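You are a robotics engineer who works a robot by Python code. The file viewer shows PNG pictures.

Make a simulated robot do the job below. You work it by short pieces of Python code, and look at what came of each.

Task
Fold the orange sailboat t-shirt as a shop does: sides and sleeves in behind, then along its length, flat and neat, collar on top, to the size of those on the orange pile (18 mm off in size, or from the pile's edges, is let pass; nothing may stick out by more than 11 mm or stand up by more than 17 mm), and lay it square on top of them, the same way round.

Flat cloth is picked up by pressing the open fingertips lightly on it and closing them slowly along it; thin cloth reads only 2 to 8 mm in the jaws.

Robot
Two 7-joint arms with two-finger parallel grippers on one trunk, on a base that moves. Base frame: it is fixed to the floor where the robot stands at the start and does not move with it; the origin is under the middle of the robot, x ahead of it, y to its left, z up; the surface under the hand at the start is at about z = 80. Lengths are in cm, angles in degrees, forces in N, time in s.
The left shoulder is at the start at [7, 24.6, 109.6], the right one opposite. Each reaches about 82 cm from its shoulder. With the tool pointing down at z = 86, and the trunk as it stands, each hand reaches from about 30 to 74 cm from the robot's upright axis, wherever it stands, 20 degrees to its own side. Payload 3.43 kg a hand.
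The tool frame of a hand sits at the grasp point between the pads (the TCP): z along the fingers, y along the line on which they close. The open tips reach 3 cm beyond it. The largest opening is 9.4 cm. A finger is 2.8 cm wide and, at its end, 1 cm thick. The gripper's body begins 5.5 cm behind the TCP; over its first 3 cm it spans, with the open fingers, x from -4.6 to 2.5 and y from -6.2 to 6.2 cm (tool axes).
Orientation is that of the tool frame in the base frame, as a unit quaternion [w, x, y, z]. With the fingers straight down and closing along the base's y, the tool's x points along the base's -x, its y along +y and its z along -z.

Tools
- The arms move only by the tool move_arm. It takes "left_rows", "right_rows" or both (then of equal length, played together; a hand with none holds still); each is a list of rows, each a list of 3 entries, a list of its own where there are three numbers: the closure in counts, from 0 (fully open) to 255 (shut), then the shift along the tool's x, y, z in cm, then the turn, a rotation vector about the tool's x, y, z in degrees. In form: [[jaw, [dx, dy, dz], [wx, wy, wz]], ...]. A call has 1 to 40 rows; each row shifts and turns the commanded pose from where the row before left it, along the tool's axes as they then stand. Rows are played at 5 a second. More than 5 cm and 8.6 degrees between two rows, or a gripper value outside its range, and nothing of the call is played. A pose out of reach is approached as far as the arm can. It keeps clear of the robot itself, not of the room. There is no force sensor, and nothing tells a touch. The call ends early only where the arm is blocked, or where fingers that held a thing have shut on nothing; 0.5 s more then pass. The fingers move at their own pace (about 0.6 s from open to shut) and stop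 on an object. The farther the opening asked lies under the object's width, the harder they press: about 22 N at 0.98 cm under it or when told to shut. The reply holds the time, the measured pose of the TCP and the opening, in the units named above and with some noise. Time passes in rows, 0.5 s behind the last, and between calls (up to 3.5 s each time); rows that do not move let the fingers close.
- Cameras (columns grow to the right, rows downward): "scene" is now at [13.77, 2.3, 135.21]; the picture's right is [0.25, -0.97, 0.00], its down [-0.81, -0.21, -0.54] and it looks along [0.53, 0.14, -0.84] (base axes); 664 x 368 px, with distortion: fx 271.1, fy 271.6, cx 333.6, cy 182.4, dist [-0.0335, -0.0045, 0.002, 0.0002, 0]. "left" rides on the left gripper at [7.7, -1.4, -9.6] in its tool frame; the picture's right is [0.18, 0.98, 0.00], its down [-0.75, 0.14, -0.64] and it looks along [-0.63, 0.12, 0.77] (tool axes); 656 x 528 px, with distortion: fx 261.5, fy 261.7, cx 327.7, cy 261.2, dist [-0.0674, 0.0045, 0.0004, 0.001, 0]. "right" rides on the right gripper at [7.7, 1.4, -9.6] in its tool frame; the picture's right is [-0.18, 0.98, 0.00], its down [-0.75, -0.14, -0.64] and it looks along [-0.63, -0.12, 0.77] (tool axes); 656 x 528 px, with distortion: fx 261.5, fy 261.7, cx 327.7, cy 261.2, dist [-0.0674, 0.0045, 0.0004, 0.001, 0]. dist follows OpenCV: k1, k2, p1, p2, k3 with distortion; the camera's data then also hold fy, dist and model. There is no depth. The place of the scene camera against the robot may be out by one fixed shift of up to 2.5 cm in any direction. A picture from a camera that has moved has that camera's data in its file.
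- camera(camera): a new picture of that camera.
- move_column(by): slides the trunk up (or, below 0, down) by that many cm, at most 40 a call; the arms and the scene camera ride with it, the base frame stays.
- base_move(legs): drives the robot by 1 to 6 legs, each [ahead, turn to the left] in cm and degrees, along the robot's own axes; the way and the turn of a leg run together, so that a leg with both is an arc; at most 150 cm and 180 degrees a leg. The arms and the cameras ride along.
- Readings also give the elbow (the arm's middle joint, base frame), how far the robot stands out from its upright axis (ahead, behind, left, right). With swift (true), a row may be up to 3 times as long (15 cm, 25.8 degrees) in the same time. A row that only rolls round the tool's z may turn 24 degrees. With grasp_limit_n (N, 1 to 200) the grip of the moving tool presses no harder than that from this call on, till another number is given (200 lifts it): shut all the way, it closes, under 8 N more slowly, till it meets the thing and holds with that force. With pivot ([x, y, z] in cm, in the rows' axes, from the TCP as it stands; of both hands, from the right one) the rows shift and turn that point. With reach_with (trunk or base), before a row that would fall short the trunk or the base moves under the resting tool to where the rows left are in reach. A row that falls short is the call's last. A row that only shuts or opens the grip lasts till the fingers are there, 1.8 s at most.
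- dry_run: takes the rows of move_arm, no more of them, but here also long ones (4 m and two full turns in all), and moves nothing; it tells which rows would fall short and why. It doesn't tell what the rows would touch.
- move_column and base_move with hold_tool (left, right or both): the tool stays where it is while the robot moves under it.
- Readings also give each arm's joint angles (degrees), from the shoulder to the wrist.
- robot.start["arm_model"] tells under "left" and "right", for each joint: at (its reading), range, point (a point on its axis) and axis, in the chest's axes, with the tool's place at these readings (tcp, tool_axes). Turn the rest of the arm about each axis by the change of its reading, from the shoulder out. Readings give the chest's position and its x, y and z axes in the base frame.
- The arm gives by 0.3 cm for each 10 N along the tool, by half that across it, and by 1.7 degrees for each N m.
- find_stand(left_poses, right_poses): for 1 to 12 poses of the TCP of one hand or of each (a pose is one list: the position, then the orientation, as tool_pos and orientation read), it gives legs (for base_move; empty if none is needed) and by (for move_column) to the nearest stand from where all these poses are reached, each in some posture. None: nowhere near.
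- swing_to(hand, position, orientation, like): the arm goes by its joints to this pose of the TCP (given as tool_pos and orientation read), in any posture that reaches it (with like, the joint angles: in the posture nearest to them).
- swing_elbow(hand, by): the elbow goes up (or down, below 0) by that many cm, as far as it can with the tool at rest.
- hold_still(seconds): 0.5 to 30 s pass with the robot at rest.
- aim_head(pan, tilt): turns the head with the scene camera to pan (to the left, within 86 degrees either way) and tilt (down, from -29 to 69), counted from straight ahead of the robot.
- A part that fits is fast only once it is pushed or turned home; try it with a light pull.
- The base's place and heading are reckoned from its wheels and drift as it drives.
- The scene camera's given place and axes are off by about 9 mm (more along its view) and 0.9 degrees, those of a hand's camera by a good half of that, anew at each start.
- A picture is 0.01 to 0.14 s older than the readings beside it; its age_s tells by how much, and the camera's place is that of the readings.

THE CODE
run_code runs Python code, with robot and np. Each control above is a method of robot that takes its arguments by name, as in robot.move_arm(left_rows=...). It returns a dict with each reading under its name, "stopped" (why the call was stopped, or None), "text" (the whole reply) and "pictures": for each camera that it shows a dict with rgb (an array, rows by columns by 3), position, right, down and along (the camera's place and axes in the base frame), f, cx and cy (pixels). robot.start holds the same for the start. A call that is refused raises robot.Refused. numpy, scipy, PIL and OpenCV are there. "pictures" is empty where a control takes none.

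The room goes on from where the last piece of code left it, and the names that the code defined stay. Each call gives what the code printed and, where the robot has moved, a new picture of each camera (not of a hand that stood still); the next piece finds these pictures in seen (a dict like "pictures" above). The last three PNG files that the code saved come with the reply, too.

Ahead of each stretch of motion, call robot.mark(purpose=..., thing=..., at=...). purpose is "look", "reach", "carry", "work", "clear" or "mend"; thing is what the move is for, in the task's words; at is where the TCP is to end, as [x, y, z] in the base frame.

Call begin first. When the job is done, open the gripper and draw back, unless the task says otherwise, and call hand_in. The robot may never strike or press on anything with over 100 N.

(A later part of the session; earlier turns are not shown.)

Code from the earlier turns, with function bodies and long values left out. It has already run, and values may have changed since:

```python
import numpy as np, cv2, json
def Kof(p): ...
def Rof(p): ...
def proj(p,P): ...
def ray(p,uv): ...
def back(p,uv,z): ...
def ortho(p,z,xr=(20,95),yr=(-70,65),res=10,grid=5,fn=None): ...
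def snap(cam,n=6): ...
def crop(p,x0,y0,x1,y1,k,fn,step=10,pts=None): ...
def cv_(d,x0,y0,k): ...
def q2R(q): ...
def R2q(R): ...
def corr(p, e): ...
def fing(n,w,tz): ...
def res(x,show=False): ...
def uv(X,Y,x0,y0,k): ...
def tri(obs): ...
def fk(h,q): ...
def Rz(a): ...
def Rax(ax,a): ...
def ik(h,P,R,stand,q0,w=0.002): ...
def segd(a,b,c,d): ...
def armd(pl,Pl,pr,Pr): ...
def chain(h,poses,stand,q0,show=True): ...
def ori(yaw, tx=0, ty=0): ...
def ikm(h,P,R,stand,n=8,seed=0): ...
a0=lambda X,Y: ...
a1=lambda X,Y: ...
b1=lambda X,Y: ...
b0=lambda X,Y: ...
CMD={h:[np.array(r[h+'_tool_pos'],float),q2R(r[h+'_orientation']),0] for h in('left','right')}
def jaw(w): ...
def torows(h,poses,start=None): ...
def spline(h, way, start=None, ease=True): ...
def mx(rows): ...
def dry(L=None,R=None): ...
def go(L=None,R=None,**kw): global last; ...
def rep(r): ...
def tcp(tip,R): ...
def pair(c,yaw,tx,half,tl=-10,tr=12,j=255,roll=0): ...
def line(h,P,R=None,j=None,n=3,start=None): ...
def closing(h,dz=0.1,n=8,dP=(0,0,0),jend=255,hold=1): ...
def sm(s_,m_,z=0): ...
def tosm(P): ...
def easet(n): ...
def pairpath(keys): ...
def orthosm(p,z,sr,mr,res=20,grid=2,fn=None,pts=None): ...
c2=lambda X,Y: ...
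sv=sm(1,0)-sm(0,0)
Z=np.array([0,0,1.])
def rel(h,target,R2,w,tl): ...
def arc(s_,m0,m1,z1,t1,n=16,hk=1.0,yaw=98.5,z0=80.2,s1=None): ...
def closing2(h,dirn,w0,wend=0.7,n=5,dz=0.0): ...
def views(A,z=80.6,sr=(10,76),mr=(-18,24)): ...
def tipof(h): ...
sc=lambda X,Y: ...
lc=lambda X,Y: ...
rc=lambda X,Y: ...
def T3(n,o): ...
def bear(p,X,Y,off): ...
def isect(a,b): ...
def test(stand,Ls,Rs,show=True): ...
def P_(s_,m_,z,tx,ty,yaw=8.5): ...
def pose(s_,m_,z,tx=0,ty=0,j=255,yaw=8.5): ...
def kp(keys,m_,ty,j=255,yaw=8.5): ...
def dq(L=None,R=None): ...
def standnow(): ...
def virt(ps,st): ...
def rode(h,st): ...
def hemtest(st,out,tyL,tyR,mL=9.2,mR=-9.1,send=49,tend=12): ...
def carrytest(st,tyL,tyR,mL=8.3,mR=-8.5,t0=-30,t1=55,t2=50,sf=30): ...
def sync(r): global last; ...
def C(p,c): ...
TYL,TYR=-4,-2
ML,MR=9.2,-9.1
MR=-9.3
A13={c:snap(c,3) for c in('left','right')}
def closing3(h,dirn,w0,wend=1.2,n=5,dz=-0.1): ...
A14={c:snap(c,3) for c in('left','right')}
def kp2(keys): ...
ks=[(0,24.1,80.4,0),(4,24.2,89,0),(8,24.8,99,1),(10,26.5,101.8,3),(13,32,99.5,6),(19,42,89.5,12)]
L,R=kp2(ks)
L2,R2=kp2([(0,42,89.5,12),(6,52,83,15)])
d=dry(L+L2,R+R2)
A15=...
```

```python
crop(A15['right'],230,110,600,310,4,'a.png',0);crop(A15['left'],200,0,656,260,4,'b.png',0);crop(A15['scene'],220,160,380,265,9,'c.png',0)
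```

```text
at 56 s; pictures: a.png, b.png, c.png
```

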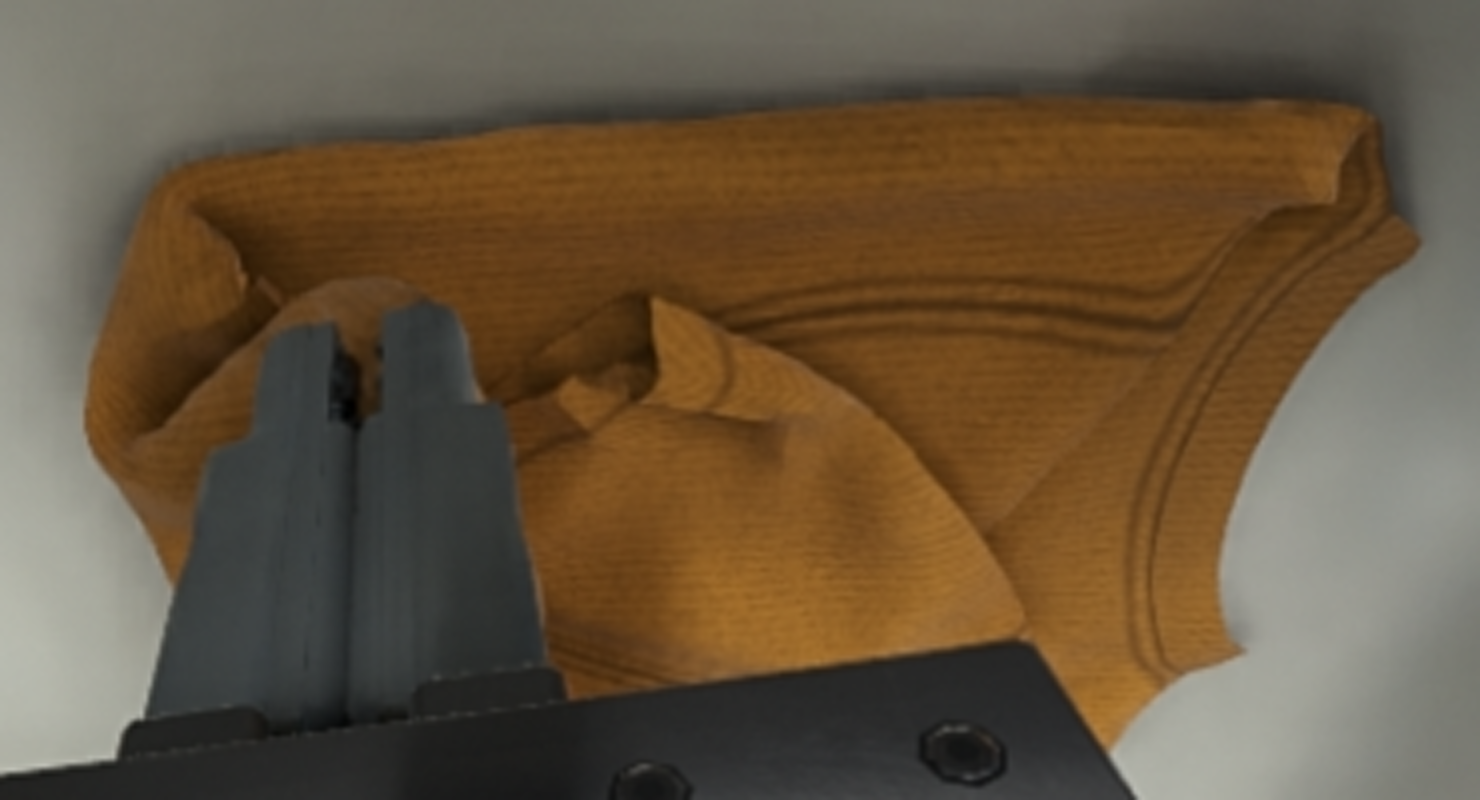

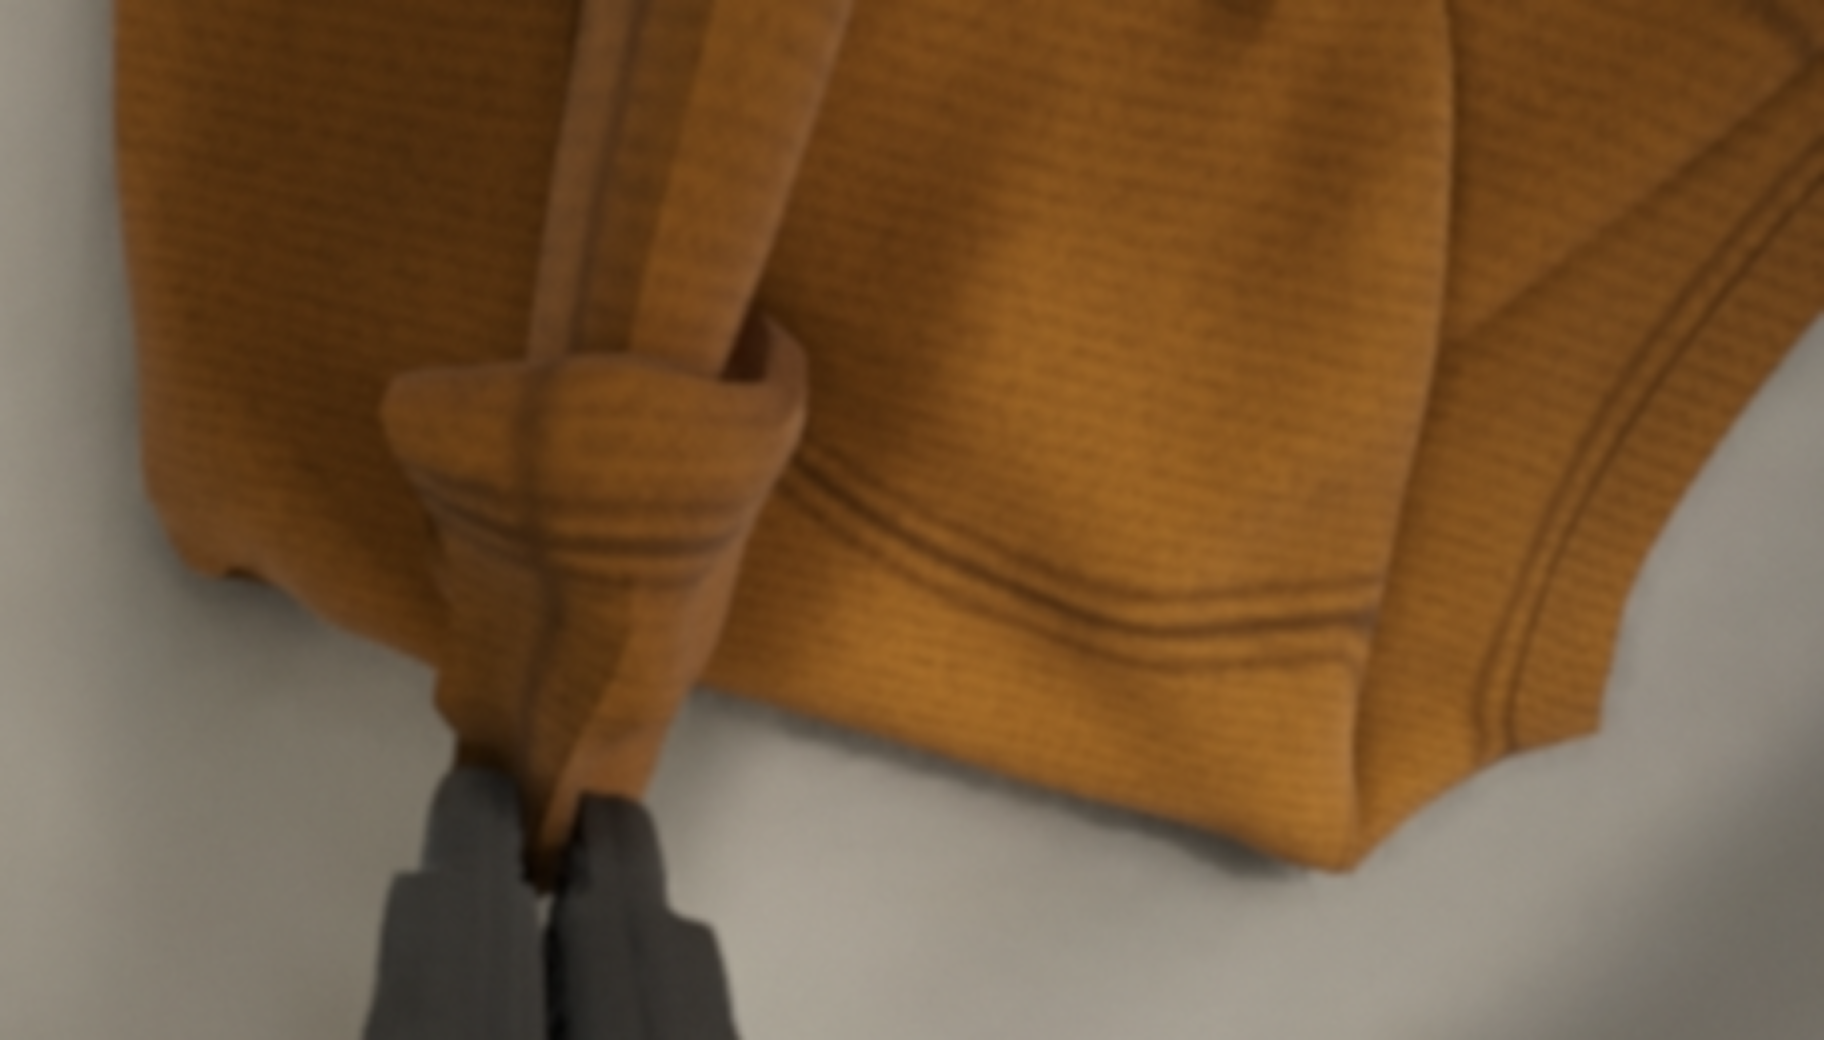

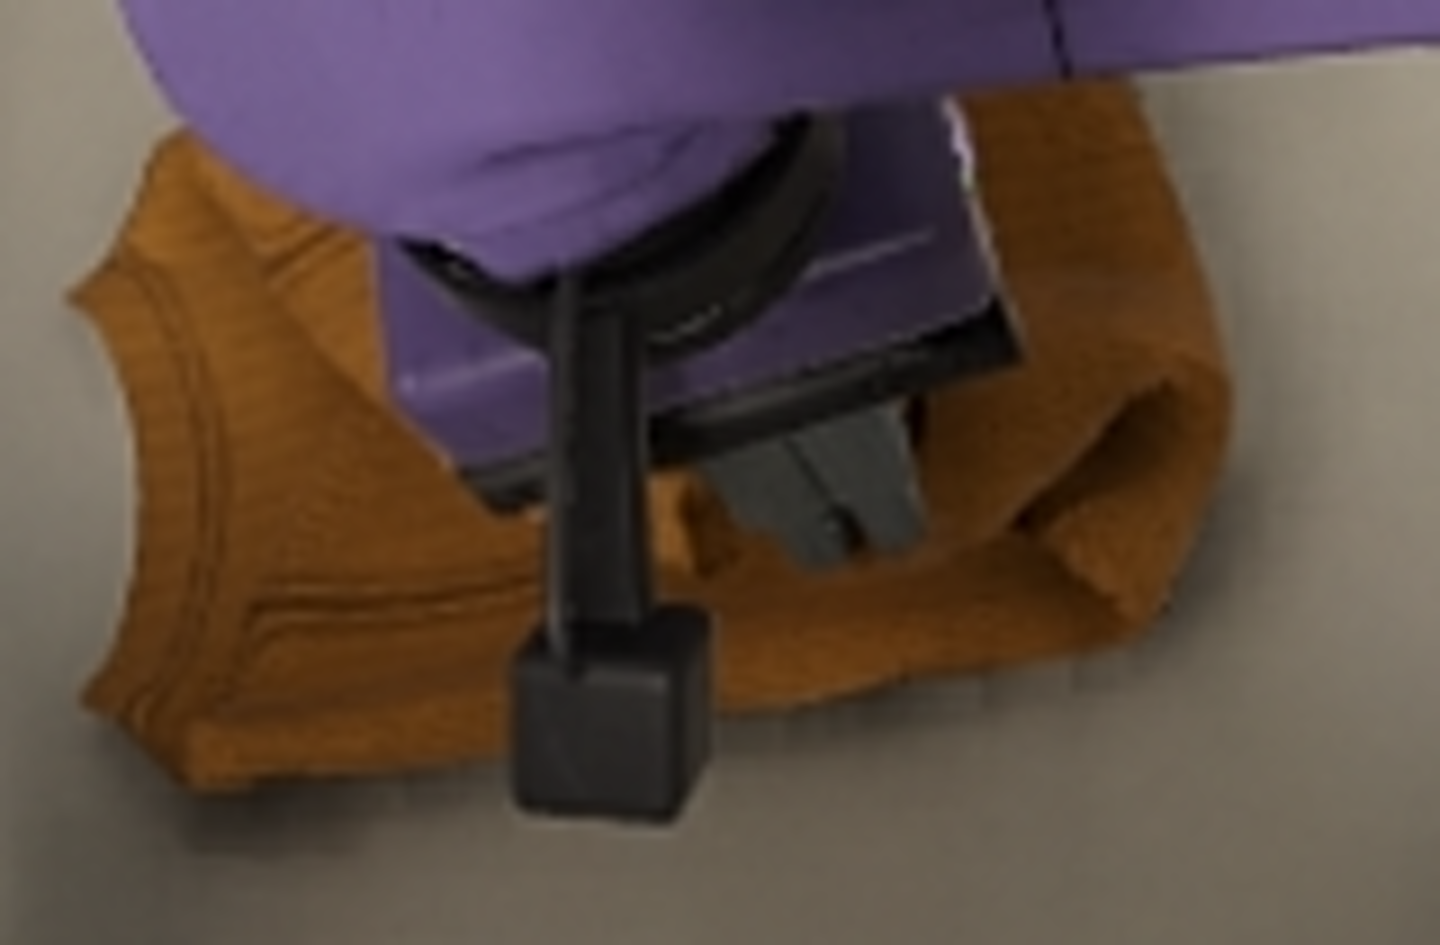

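```python
for tend in(20,12,5):
    L,R=kp2([(0,42,89.5,12),(4,50,86.3,(12+tend)/2),(8,54.2,83.2,tend)])
    d=dry(L,R)
    if 'every row' in d['text']: break
if 'every row' in d['text']:
    print(tend); robot.mark(purpose="work",thing="hem of the t-shirt",at=L[-1][0].tolist()); go(L,R)
    A16={c:snap(c,3) for c in('scene','left','right')}; views(A16,sr=(10,70),mr=(-18,18))
    orthosm(C(A16['right'],'right'),81,(26,68),(-14,14),30,2,'b.png');orthosm(C(A16['left'],'left'),81,(26,68),(-14,14),30,2,'c.png')
```

```text
{'left_rows': (np.float64(3.14), np.float64(1.55)), 'right_rows': (np.float64(3.14), np.float64(1.55))}
right hand would fall short: row 5, 6, 7, 8 (row 5: joint 2 at its end (1 is at the shoulder); short by 0.8 cm and 1.0 degrees; no clear posture reaches the last pose from here; it does with the tool turned by [15.0, 2.0, 1.0] degrees about the base axes; with reach_with the robot looks for a place from which the rows are in reach)
{'left_rows': (np.float64(3.07), np.float64(0.0)), 'right_rows': (np.float64(3.07), np.float64(0.0))}
right hand would fall short: row 7 (row 7: joint 2 at its end (1 is at the shoulder); short by 0.7 cm and 0.0 degrees; no clear posture reaches the last pose from here; it does with the tool turned by [9.0, 12.0, -2.0] degrees about the base axes; with reach_with the robot looks for a place from which the rows are in reach)
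{'left_rows': (np.float64(3.01), np.float64(1.36)), 'right_rows': (np.float64(3.01), np.float64(1.36))}
every row is in reach
5
t 58.5 stopped None chest [13.02, -0.34, 109.68]
left [64.68 11.77 86.23] off [-0.06  0.08  0.05] [-0.   0.2 -0.3] w 0.7 q [144.2, 48.5, 17.5, 119.9, -57.6, -55.7, 86.5] elbow [47.6, 36.1, 124.1]
right [46.58  9.02 86.19] off [0.03 0.05 0.  ] [-0.3 -0.2 -0.2] w 0.48 q [101.3, -22.3, 76.4, 84.9, -52.9, -93.3, 105.5] elbow [40.0, -21.3, 114.0]
at 58 s; pictures: scene, right, left, a.png, b.png, c.png
```

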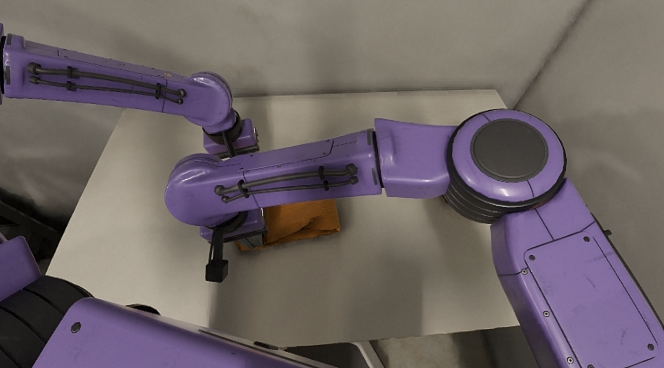

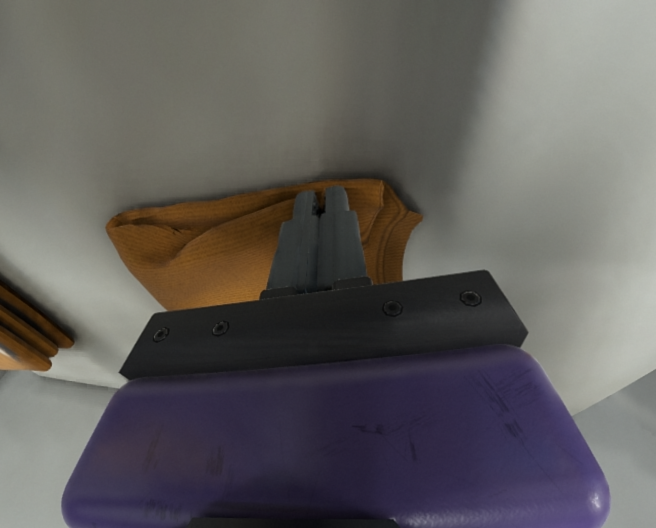

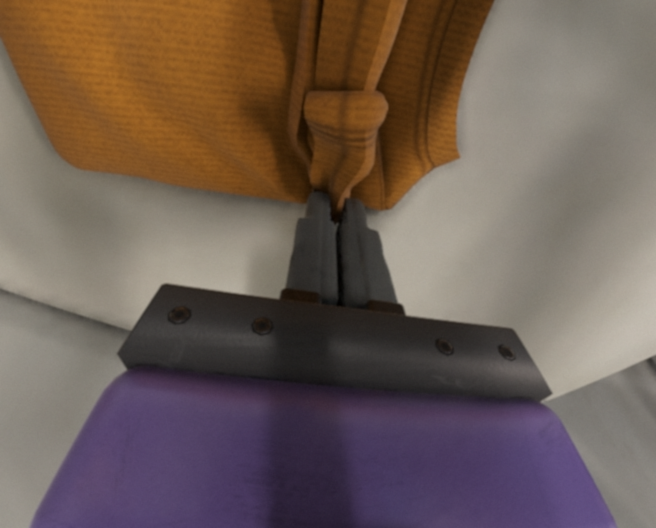

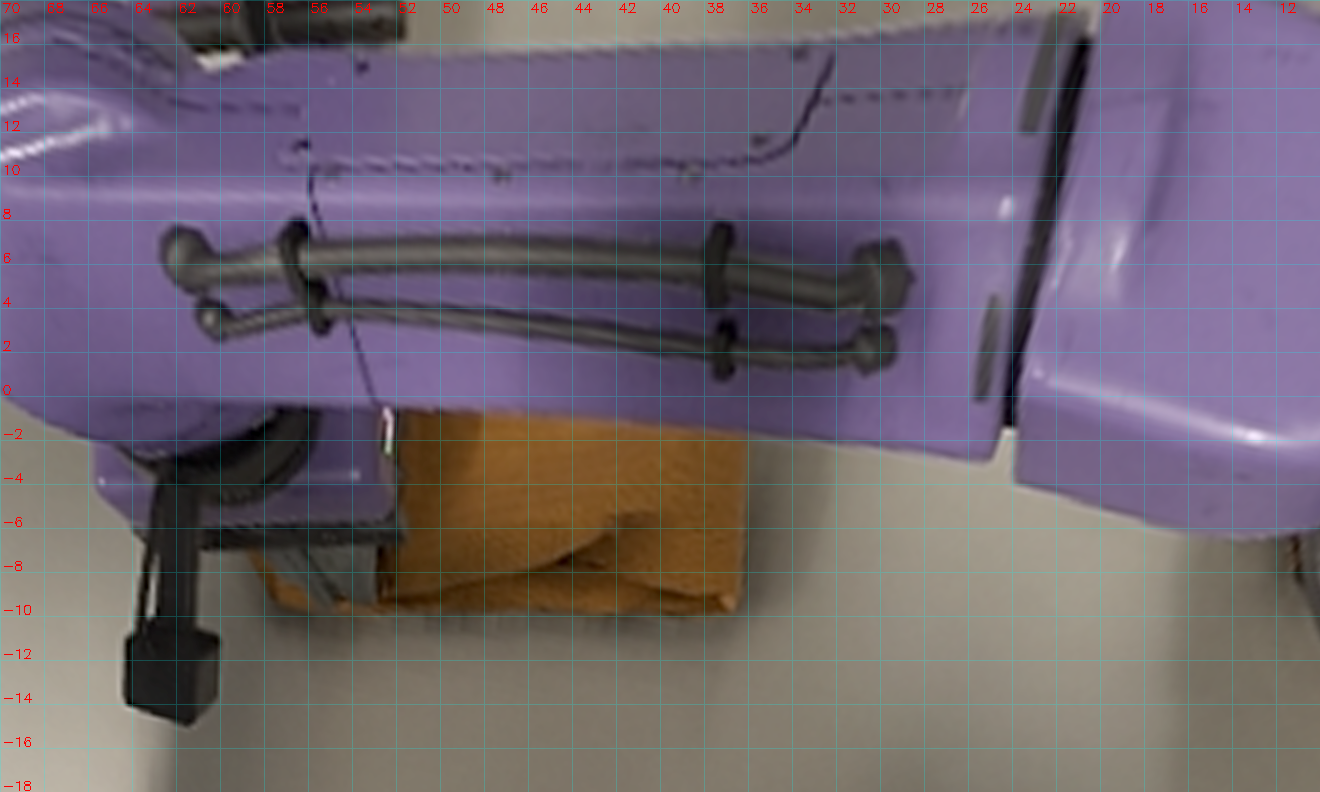

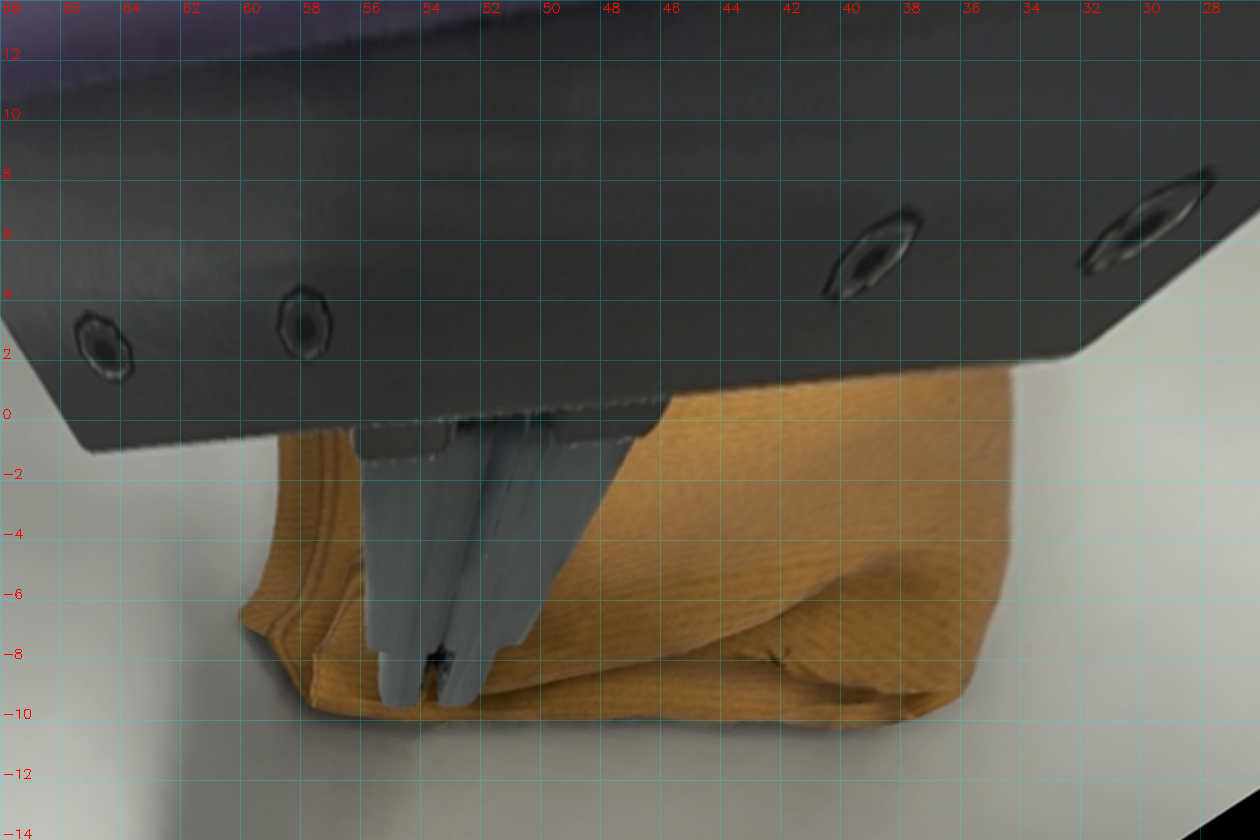

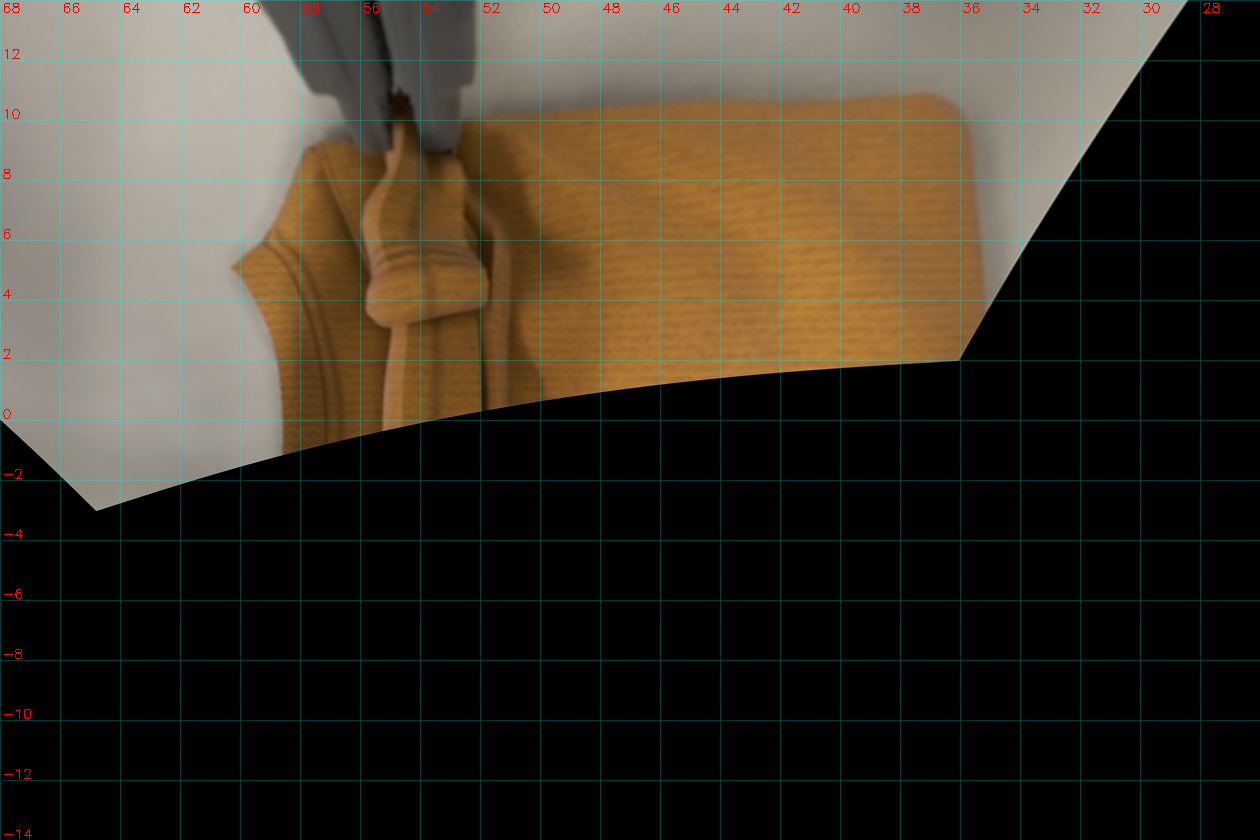

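```python
def cropg(p,x0,y0,x1,y1,k,fn,g=0.7):
    crop(np.clip(255*(p['rgb']/255.)**g,0,255).astype(np.uint8),x0,y0,x1,y1,k,fn,0)
A16={c:snap(c,8) for c in('scene','left','right')}
cropg(A16['right'],90,160,330,320,7,'a.png');cropg(A16['scene'],250,185,355,260,14,'b.png');cropg(A16['left'],0,0,500,250,3,'c.png')
```

```text
at 58 s; pictures: a.png, b.png, c.png
```

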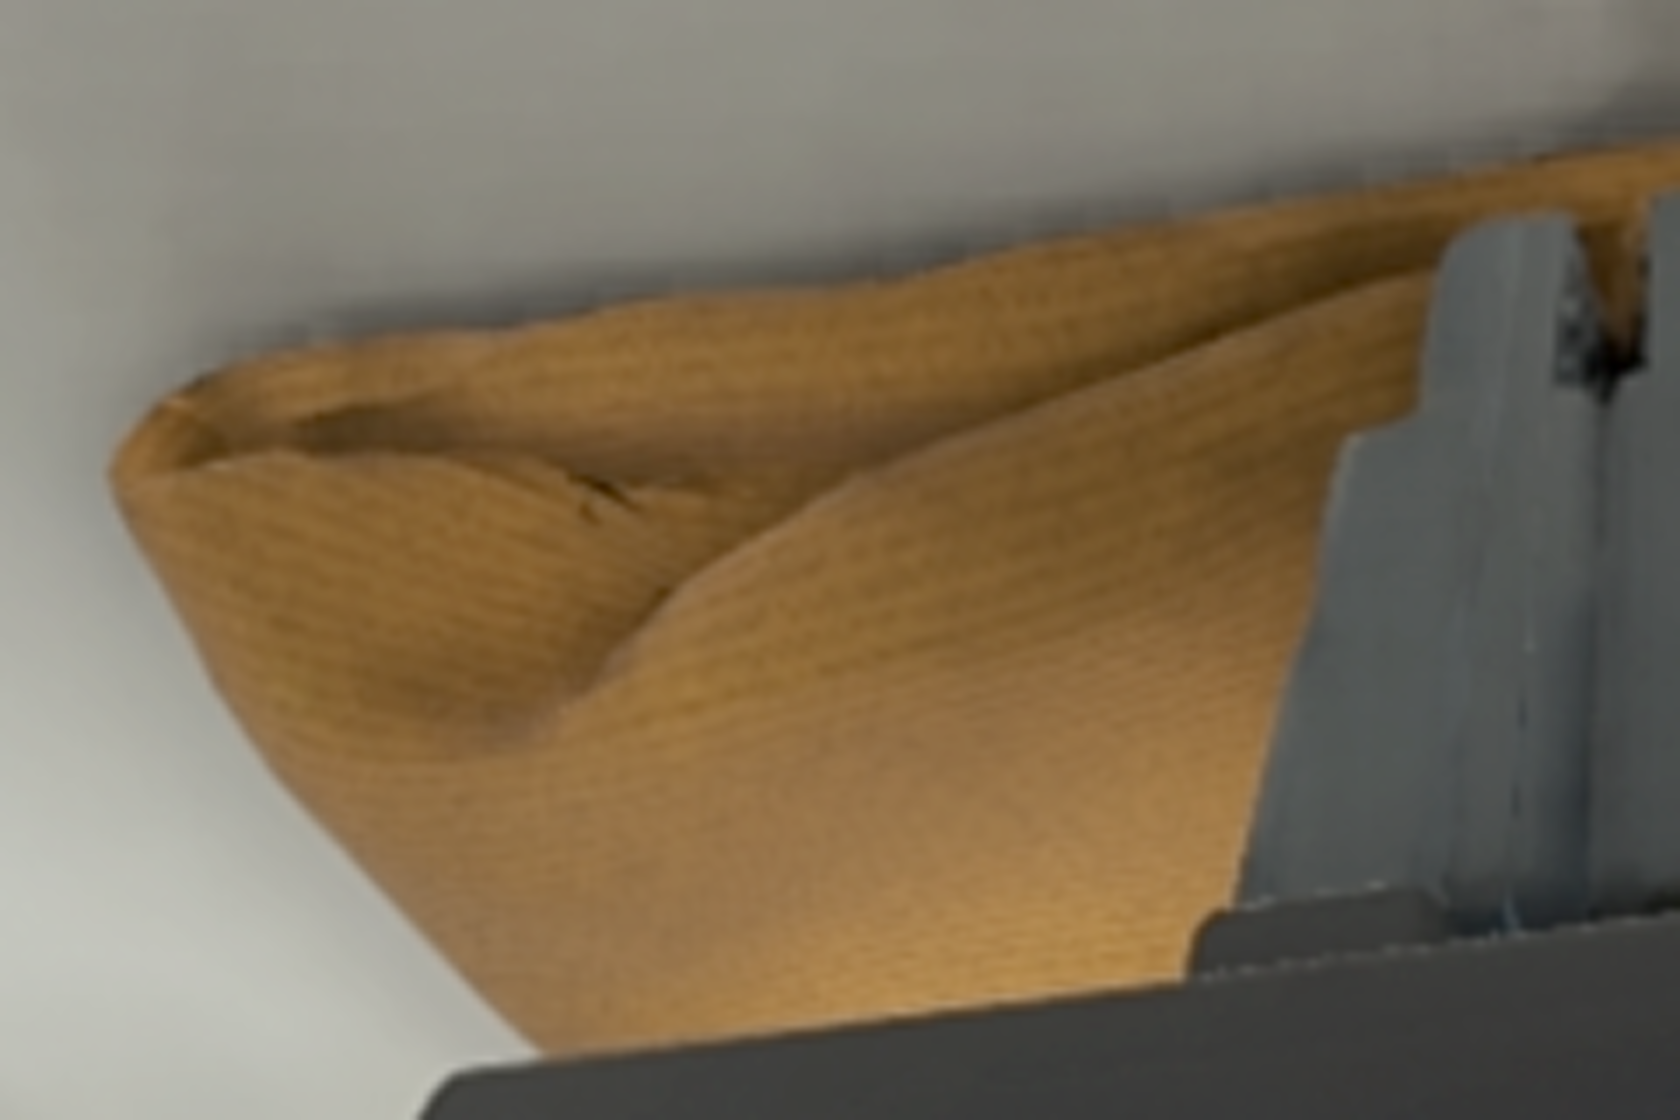

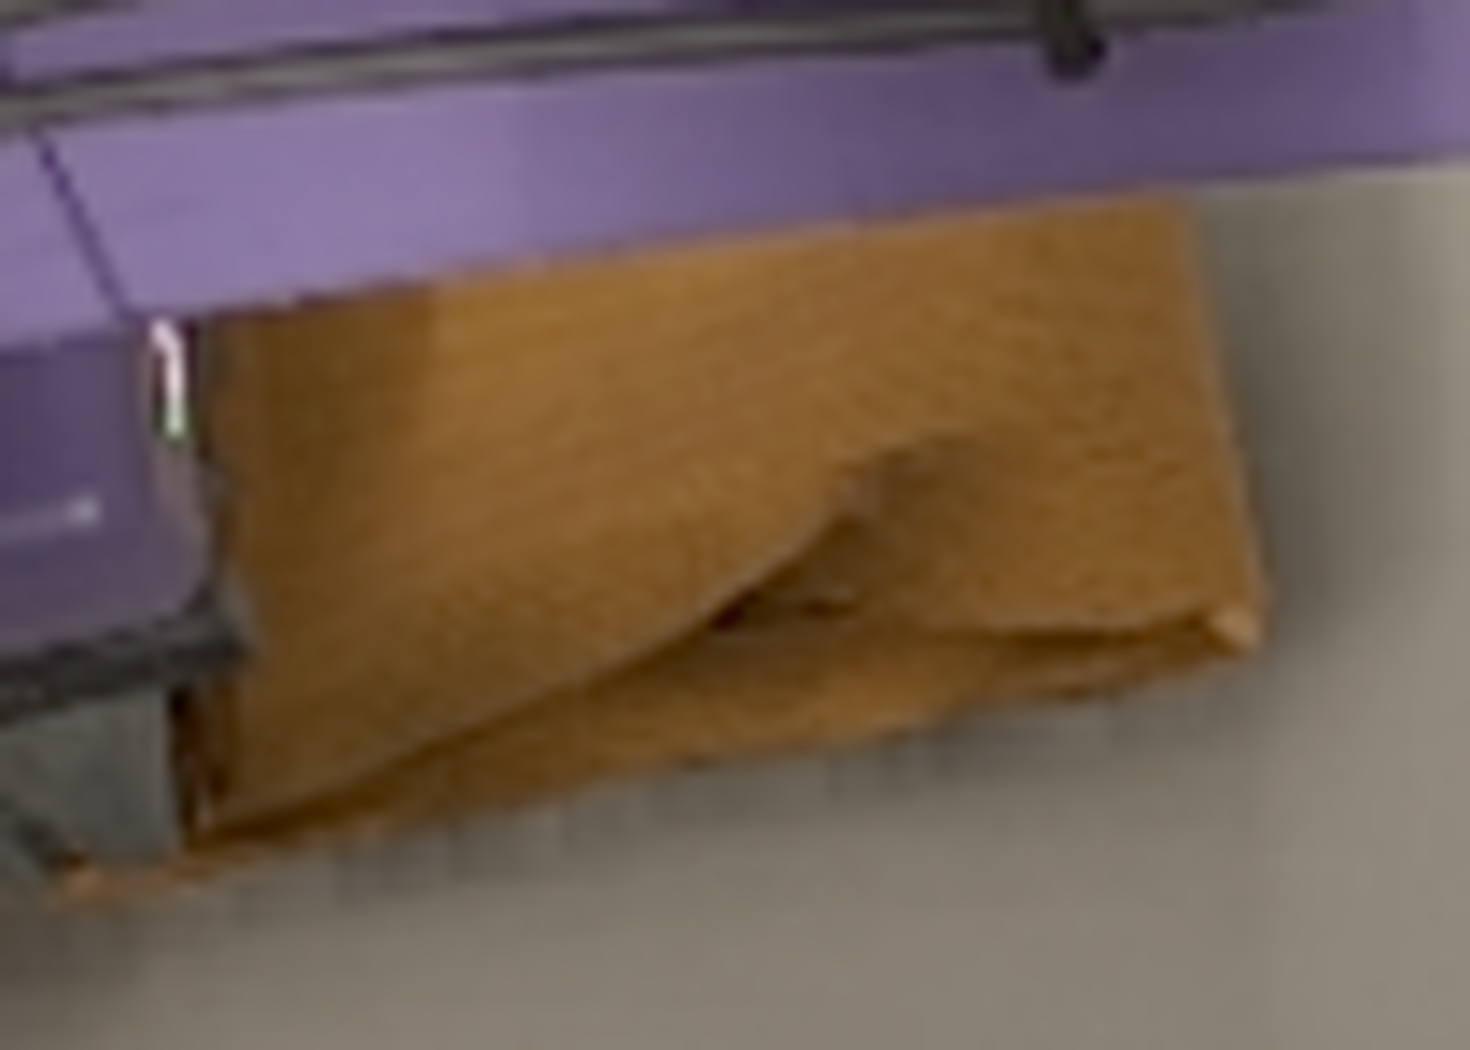

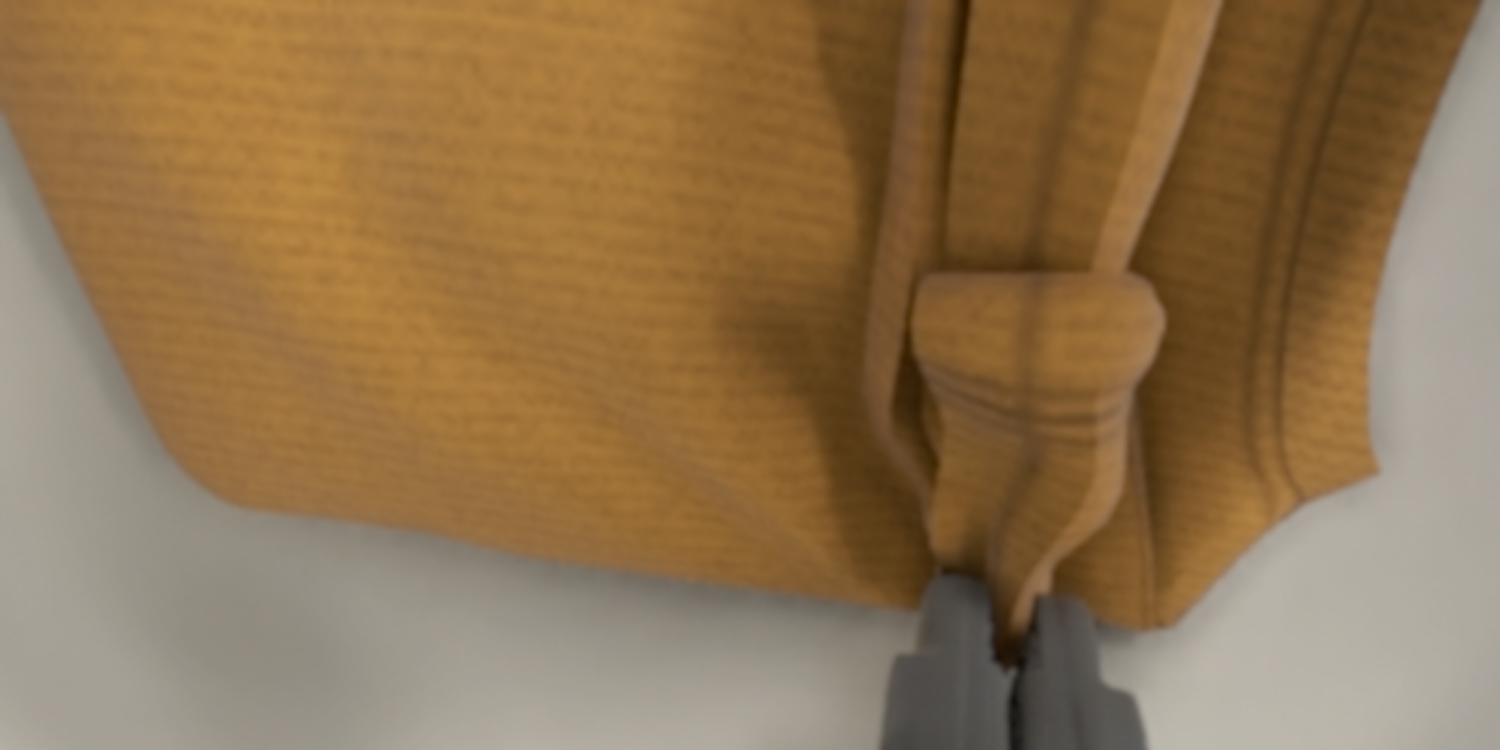

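```python
S16,R16,L16=[C(A16[c],c) for c in('scene','right','left')]
sc=lambda X,Y:(S16,uv(X,Y,250,185,14)); rc=lambda X,Y:(R16,uv(X,Y,90,160,7))
T3('dent top',[sc(950,440),rc(520,740)]);T3('corner',[sc(1235,625),rc(175,410)]);T3('crack',[sc(830,610),rc(600,490)]);T3('ridge',[sc(720,615),rc(850,480)])
print(tosm(S16['position']),S16['position'][2],tosm(R16['position']),R16['position'][2],tosm(L16['position']),L16['position'][2])
```

```text
dent top [40.73 -6.18] z 82.7 err 1.7
corner [36.93 -9.43] z 80.54 err 1.5
crack [42.92 -8.38] z 81.83 err 1.4
ridge [44.57 -7.3 ] z 80.33 err 0.2
[ 43.99504703 -31.40531862] 134.62665056182863 [ 56.97073505 -16.94984145] 95.7504629382872 [53.7804045   1.13707127] 95.43589971289519
at 58 s; pictures: none, as the robot has not moved
```

```python
seq=[(54.8,83.3,3,2.0),(55.7,83.4,0,3.6),(56.4,83.4,-2,4.5),(57.8,83.4,-6,4.5),(59.4,83.5,-11,4.5),(61,83.8,-16,4.5),(62,85,-19,4.5),(61.5,87,-19,4.5),(59.5,89,-16,4.5),(57,90.3,-11,4.5),(55.5,90.8,-8,4.5)]
L=[pose(a,ML,z,t,TYL,jaw(w)) for a,z,t,w in seq];R=[pose(a,MR,z,t,TYR,jaw(w)) for a,z,t,w in seq]
d=dry(L,R)
if 'every row' in d['text']:
    robot.mark(purpose="clear",thing="hem of the t-shirt",at=L[-1][0].tolist()); go(L,R)
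    A17={c:snap(c,5) for c in('scene','left','right')}
    cropg(A17['right'],60,80,480,330,4,'a.png');cropg(A17['left'],40,0,520,280,3,'b.png');orthosm(C(A17['left'],'left'),81.5,(26,68),(-14,14),30,2,'c.png')
```

```text
{'left_rows': (np.float64(2.76), np.float64(5.0)), 'right_rows': (np.float64(2.76), np.float64(5.0))}
every row is in reach
t 61.1 stopped None chest [13.03, -0.38, 109.51]
left [64.63 12.31 93.88] off [-0.02  0.    0.12] [ 0.2 -0.  -0. ] w 4.51 q [153.0, 38.0, 19.5, 117.0, -39.6, -74.6, 89.5] elbow [45.6, 32.5, 129.1]
right [46.52  9.57 93.8 ] off [ 0.06 -0.02  0.03] [ 0.2 -0.1  0. ] w 4.54 q [102.2, -12.3, 87.4, 92.0, -51.5, -90.6, 103.0] elbow [40.2, -26.1, 115.2]
at 61 s; pictures: scene, right, left, a.png, b.png, c.png
```

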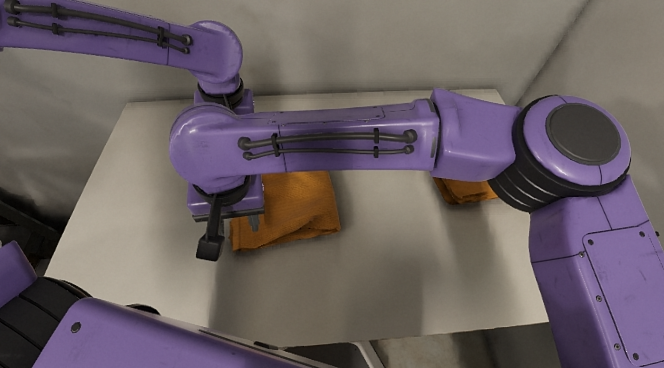

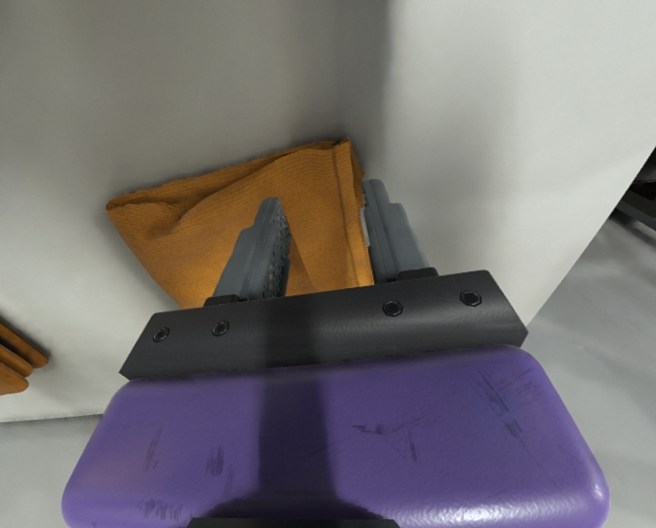

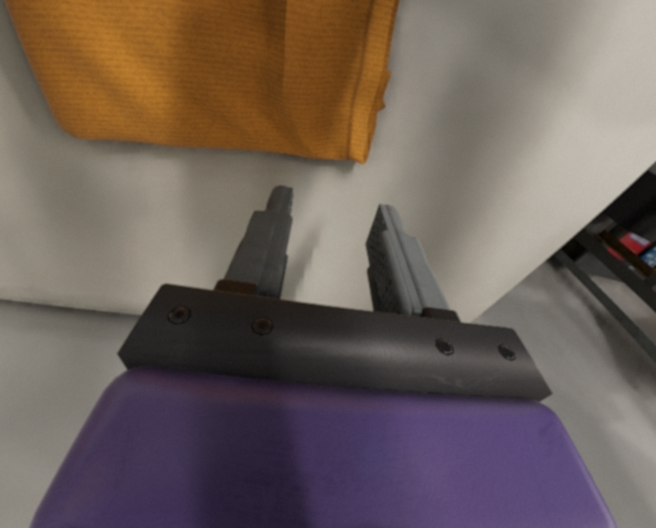

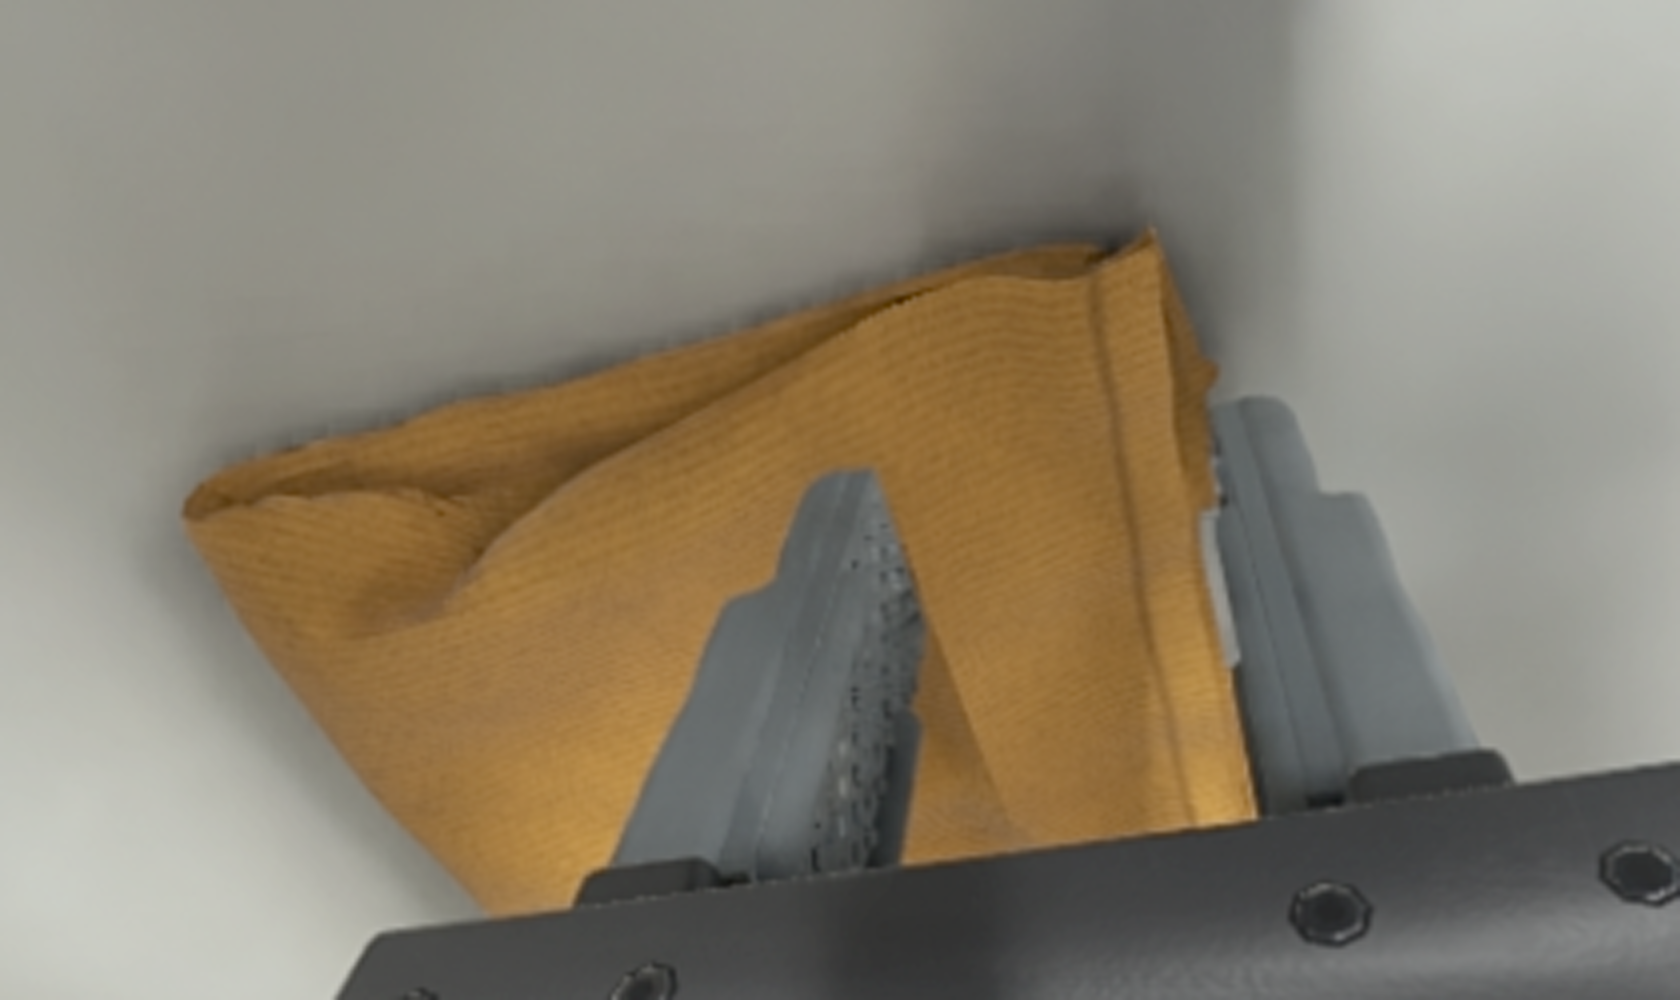

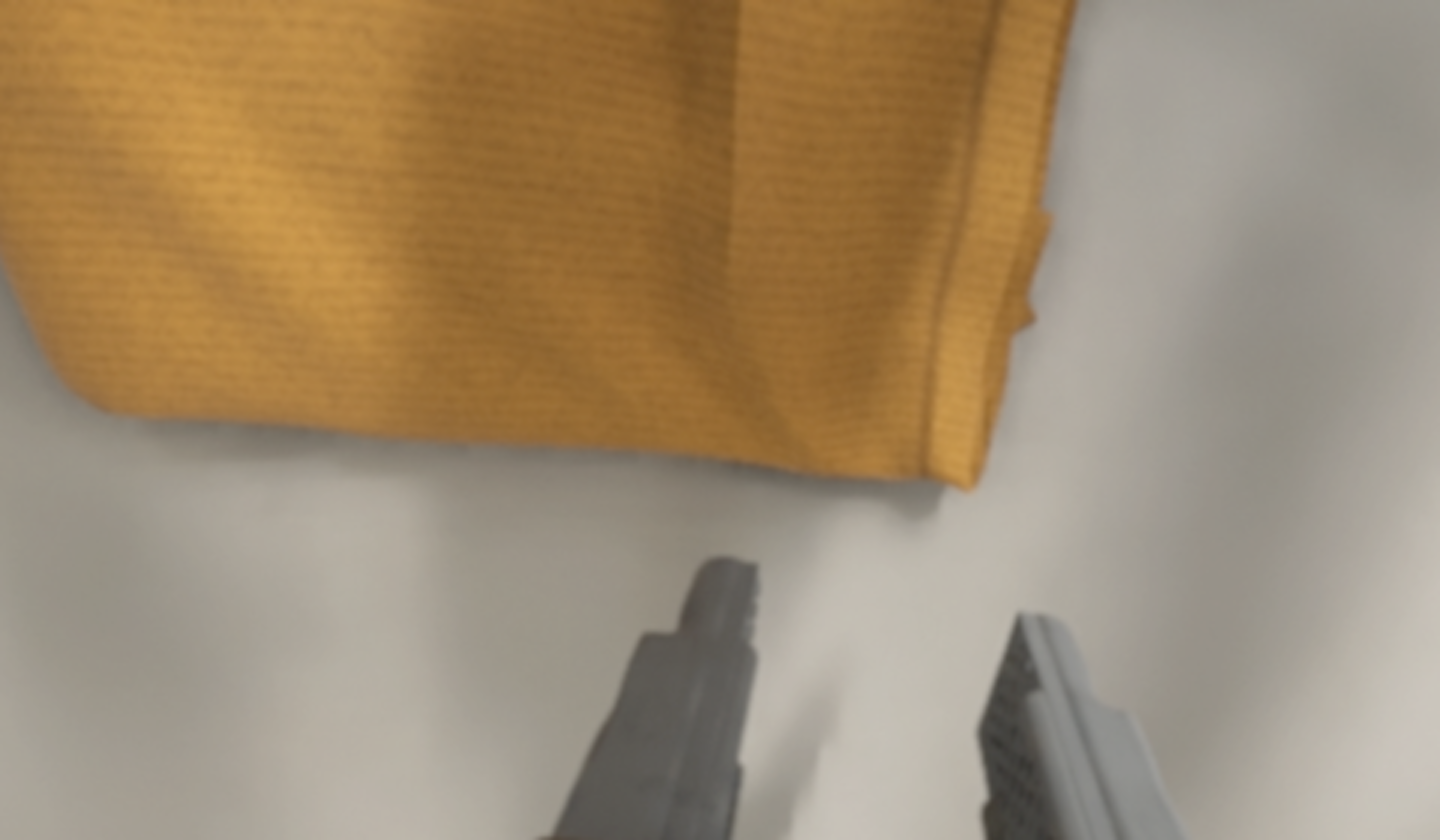

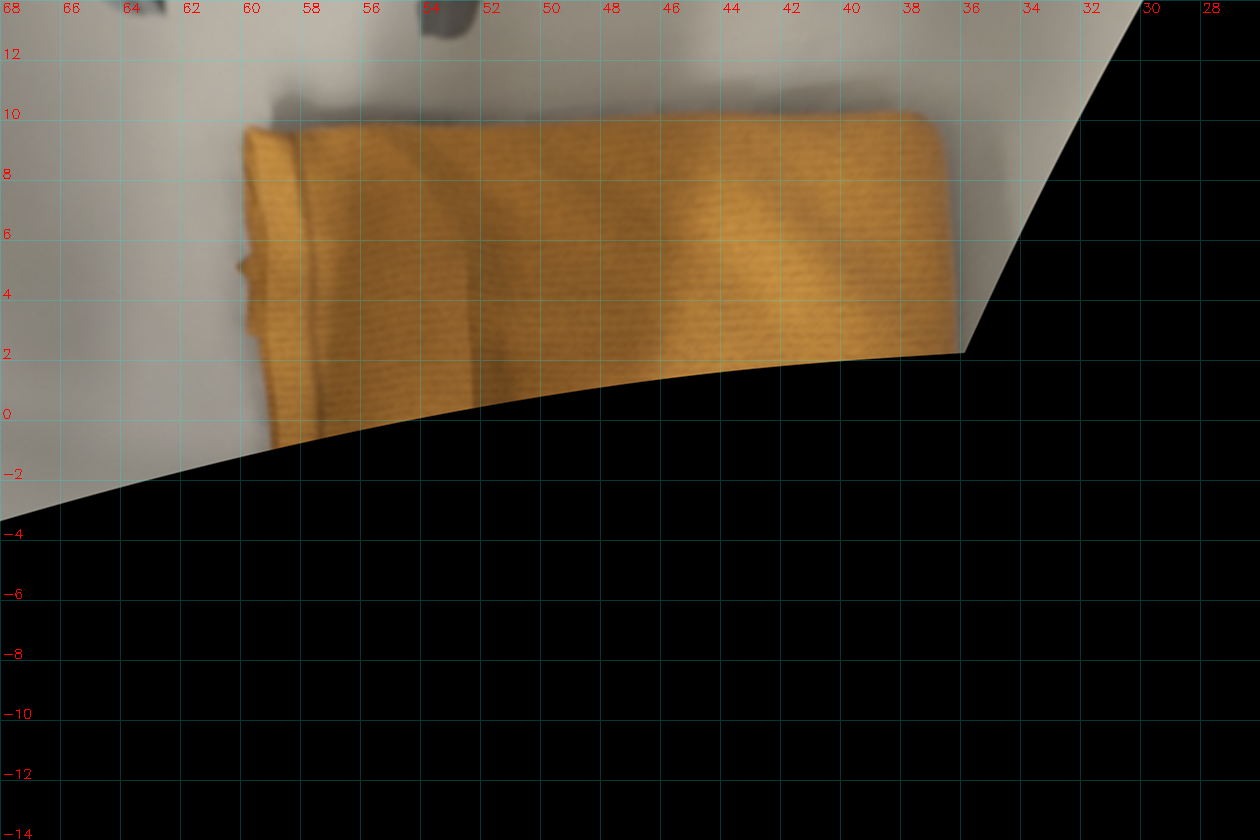

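```python
MLb,MRb=8.5,-8.4
def carry2(st,tyL,tyR,t1=55,t2=55,top=-16):
    L=[];R=[]
    for a,z,t in((37.5,88,-15),(38.2,80.9,-18),(37.4,81.5,-30),(36,92,-25),(31,104,-10),(22,111.5,10),(5,112,35),(top+3,110,t1),(top,105,t1),(-10,104.6,t1),(-5,101.5,t1),(1,95,t1),(6,89.7,t2),(11,86.6,t2),(15,88,t2)):
        L.append(pose(a,MLb,z,t,tyL,0));R.append(pose(a,MRb,z,t,tyR,0))
    return dq(virt(L,st),virt(R,st))
for hd in(-42,-45,-48,-51):
    for ty in(0,-8): print(hd,ty,carry2((13.03,-.38,hd),ty,ty)[:330])
```

```text
-42 0 left hand would fall short: row 8, 9, 10 (row 8: the arm is stretched; short by 2.1 cm and 2.0 degrees; another posture of the arm reaches the last pose
-42 -8 left hand would fall short: row 9 (row 9: the arm is stretched; short by 5.5 cm and 0.0 degrees; another posture of the arm reaches the last pose
-45 0 left hand would fall short: row 9 (row 9: the arm is stretched; short by 4.9 cm and 0.0 degrees; another posture of the arm reaches the last pose
-45 -8 left hand would fall short: row 9 (row 9: the arm is stretched; short by 1.0 cm and 0.0 degrees; another posture of the arm reaches the last pose
-48 0 left hand would fall short: row 9 (row 9: the arm is stretched; short by 0.9 cm and 0.0 degrees; another posture of the arm reaches the last pose
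-48 -8 every row is in reach
-51 0 every row is in reach
-51 -8 every row is in reach
at 61 s; pictures: scene
```

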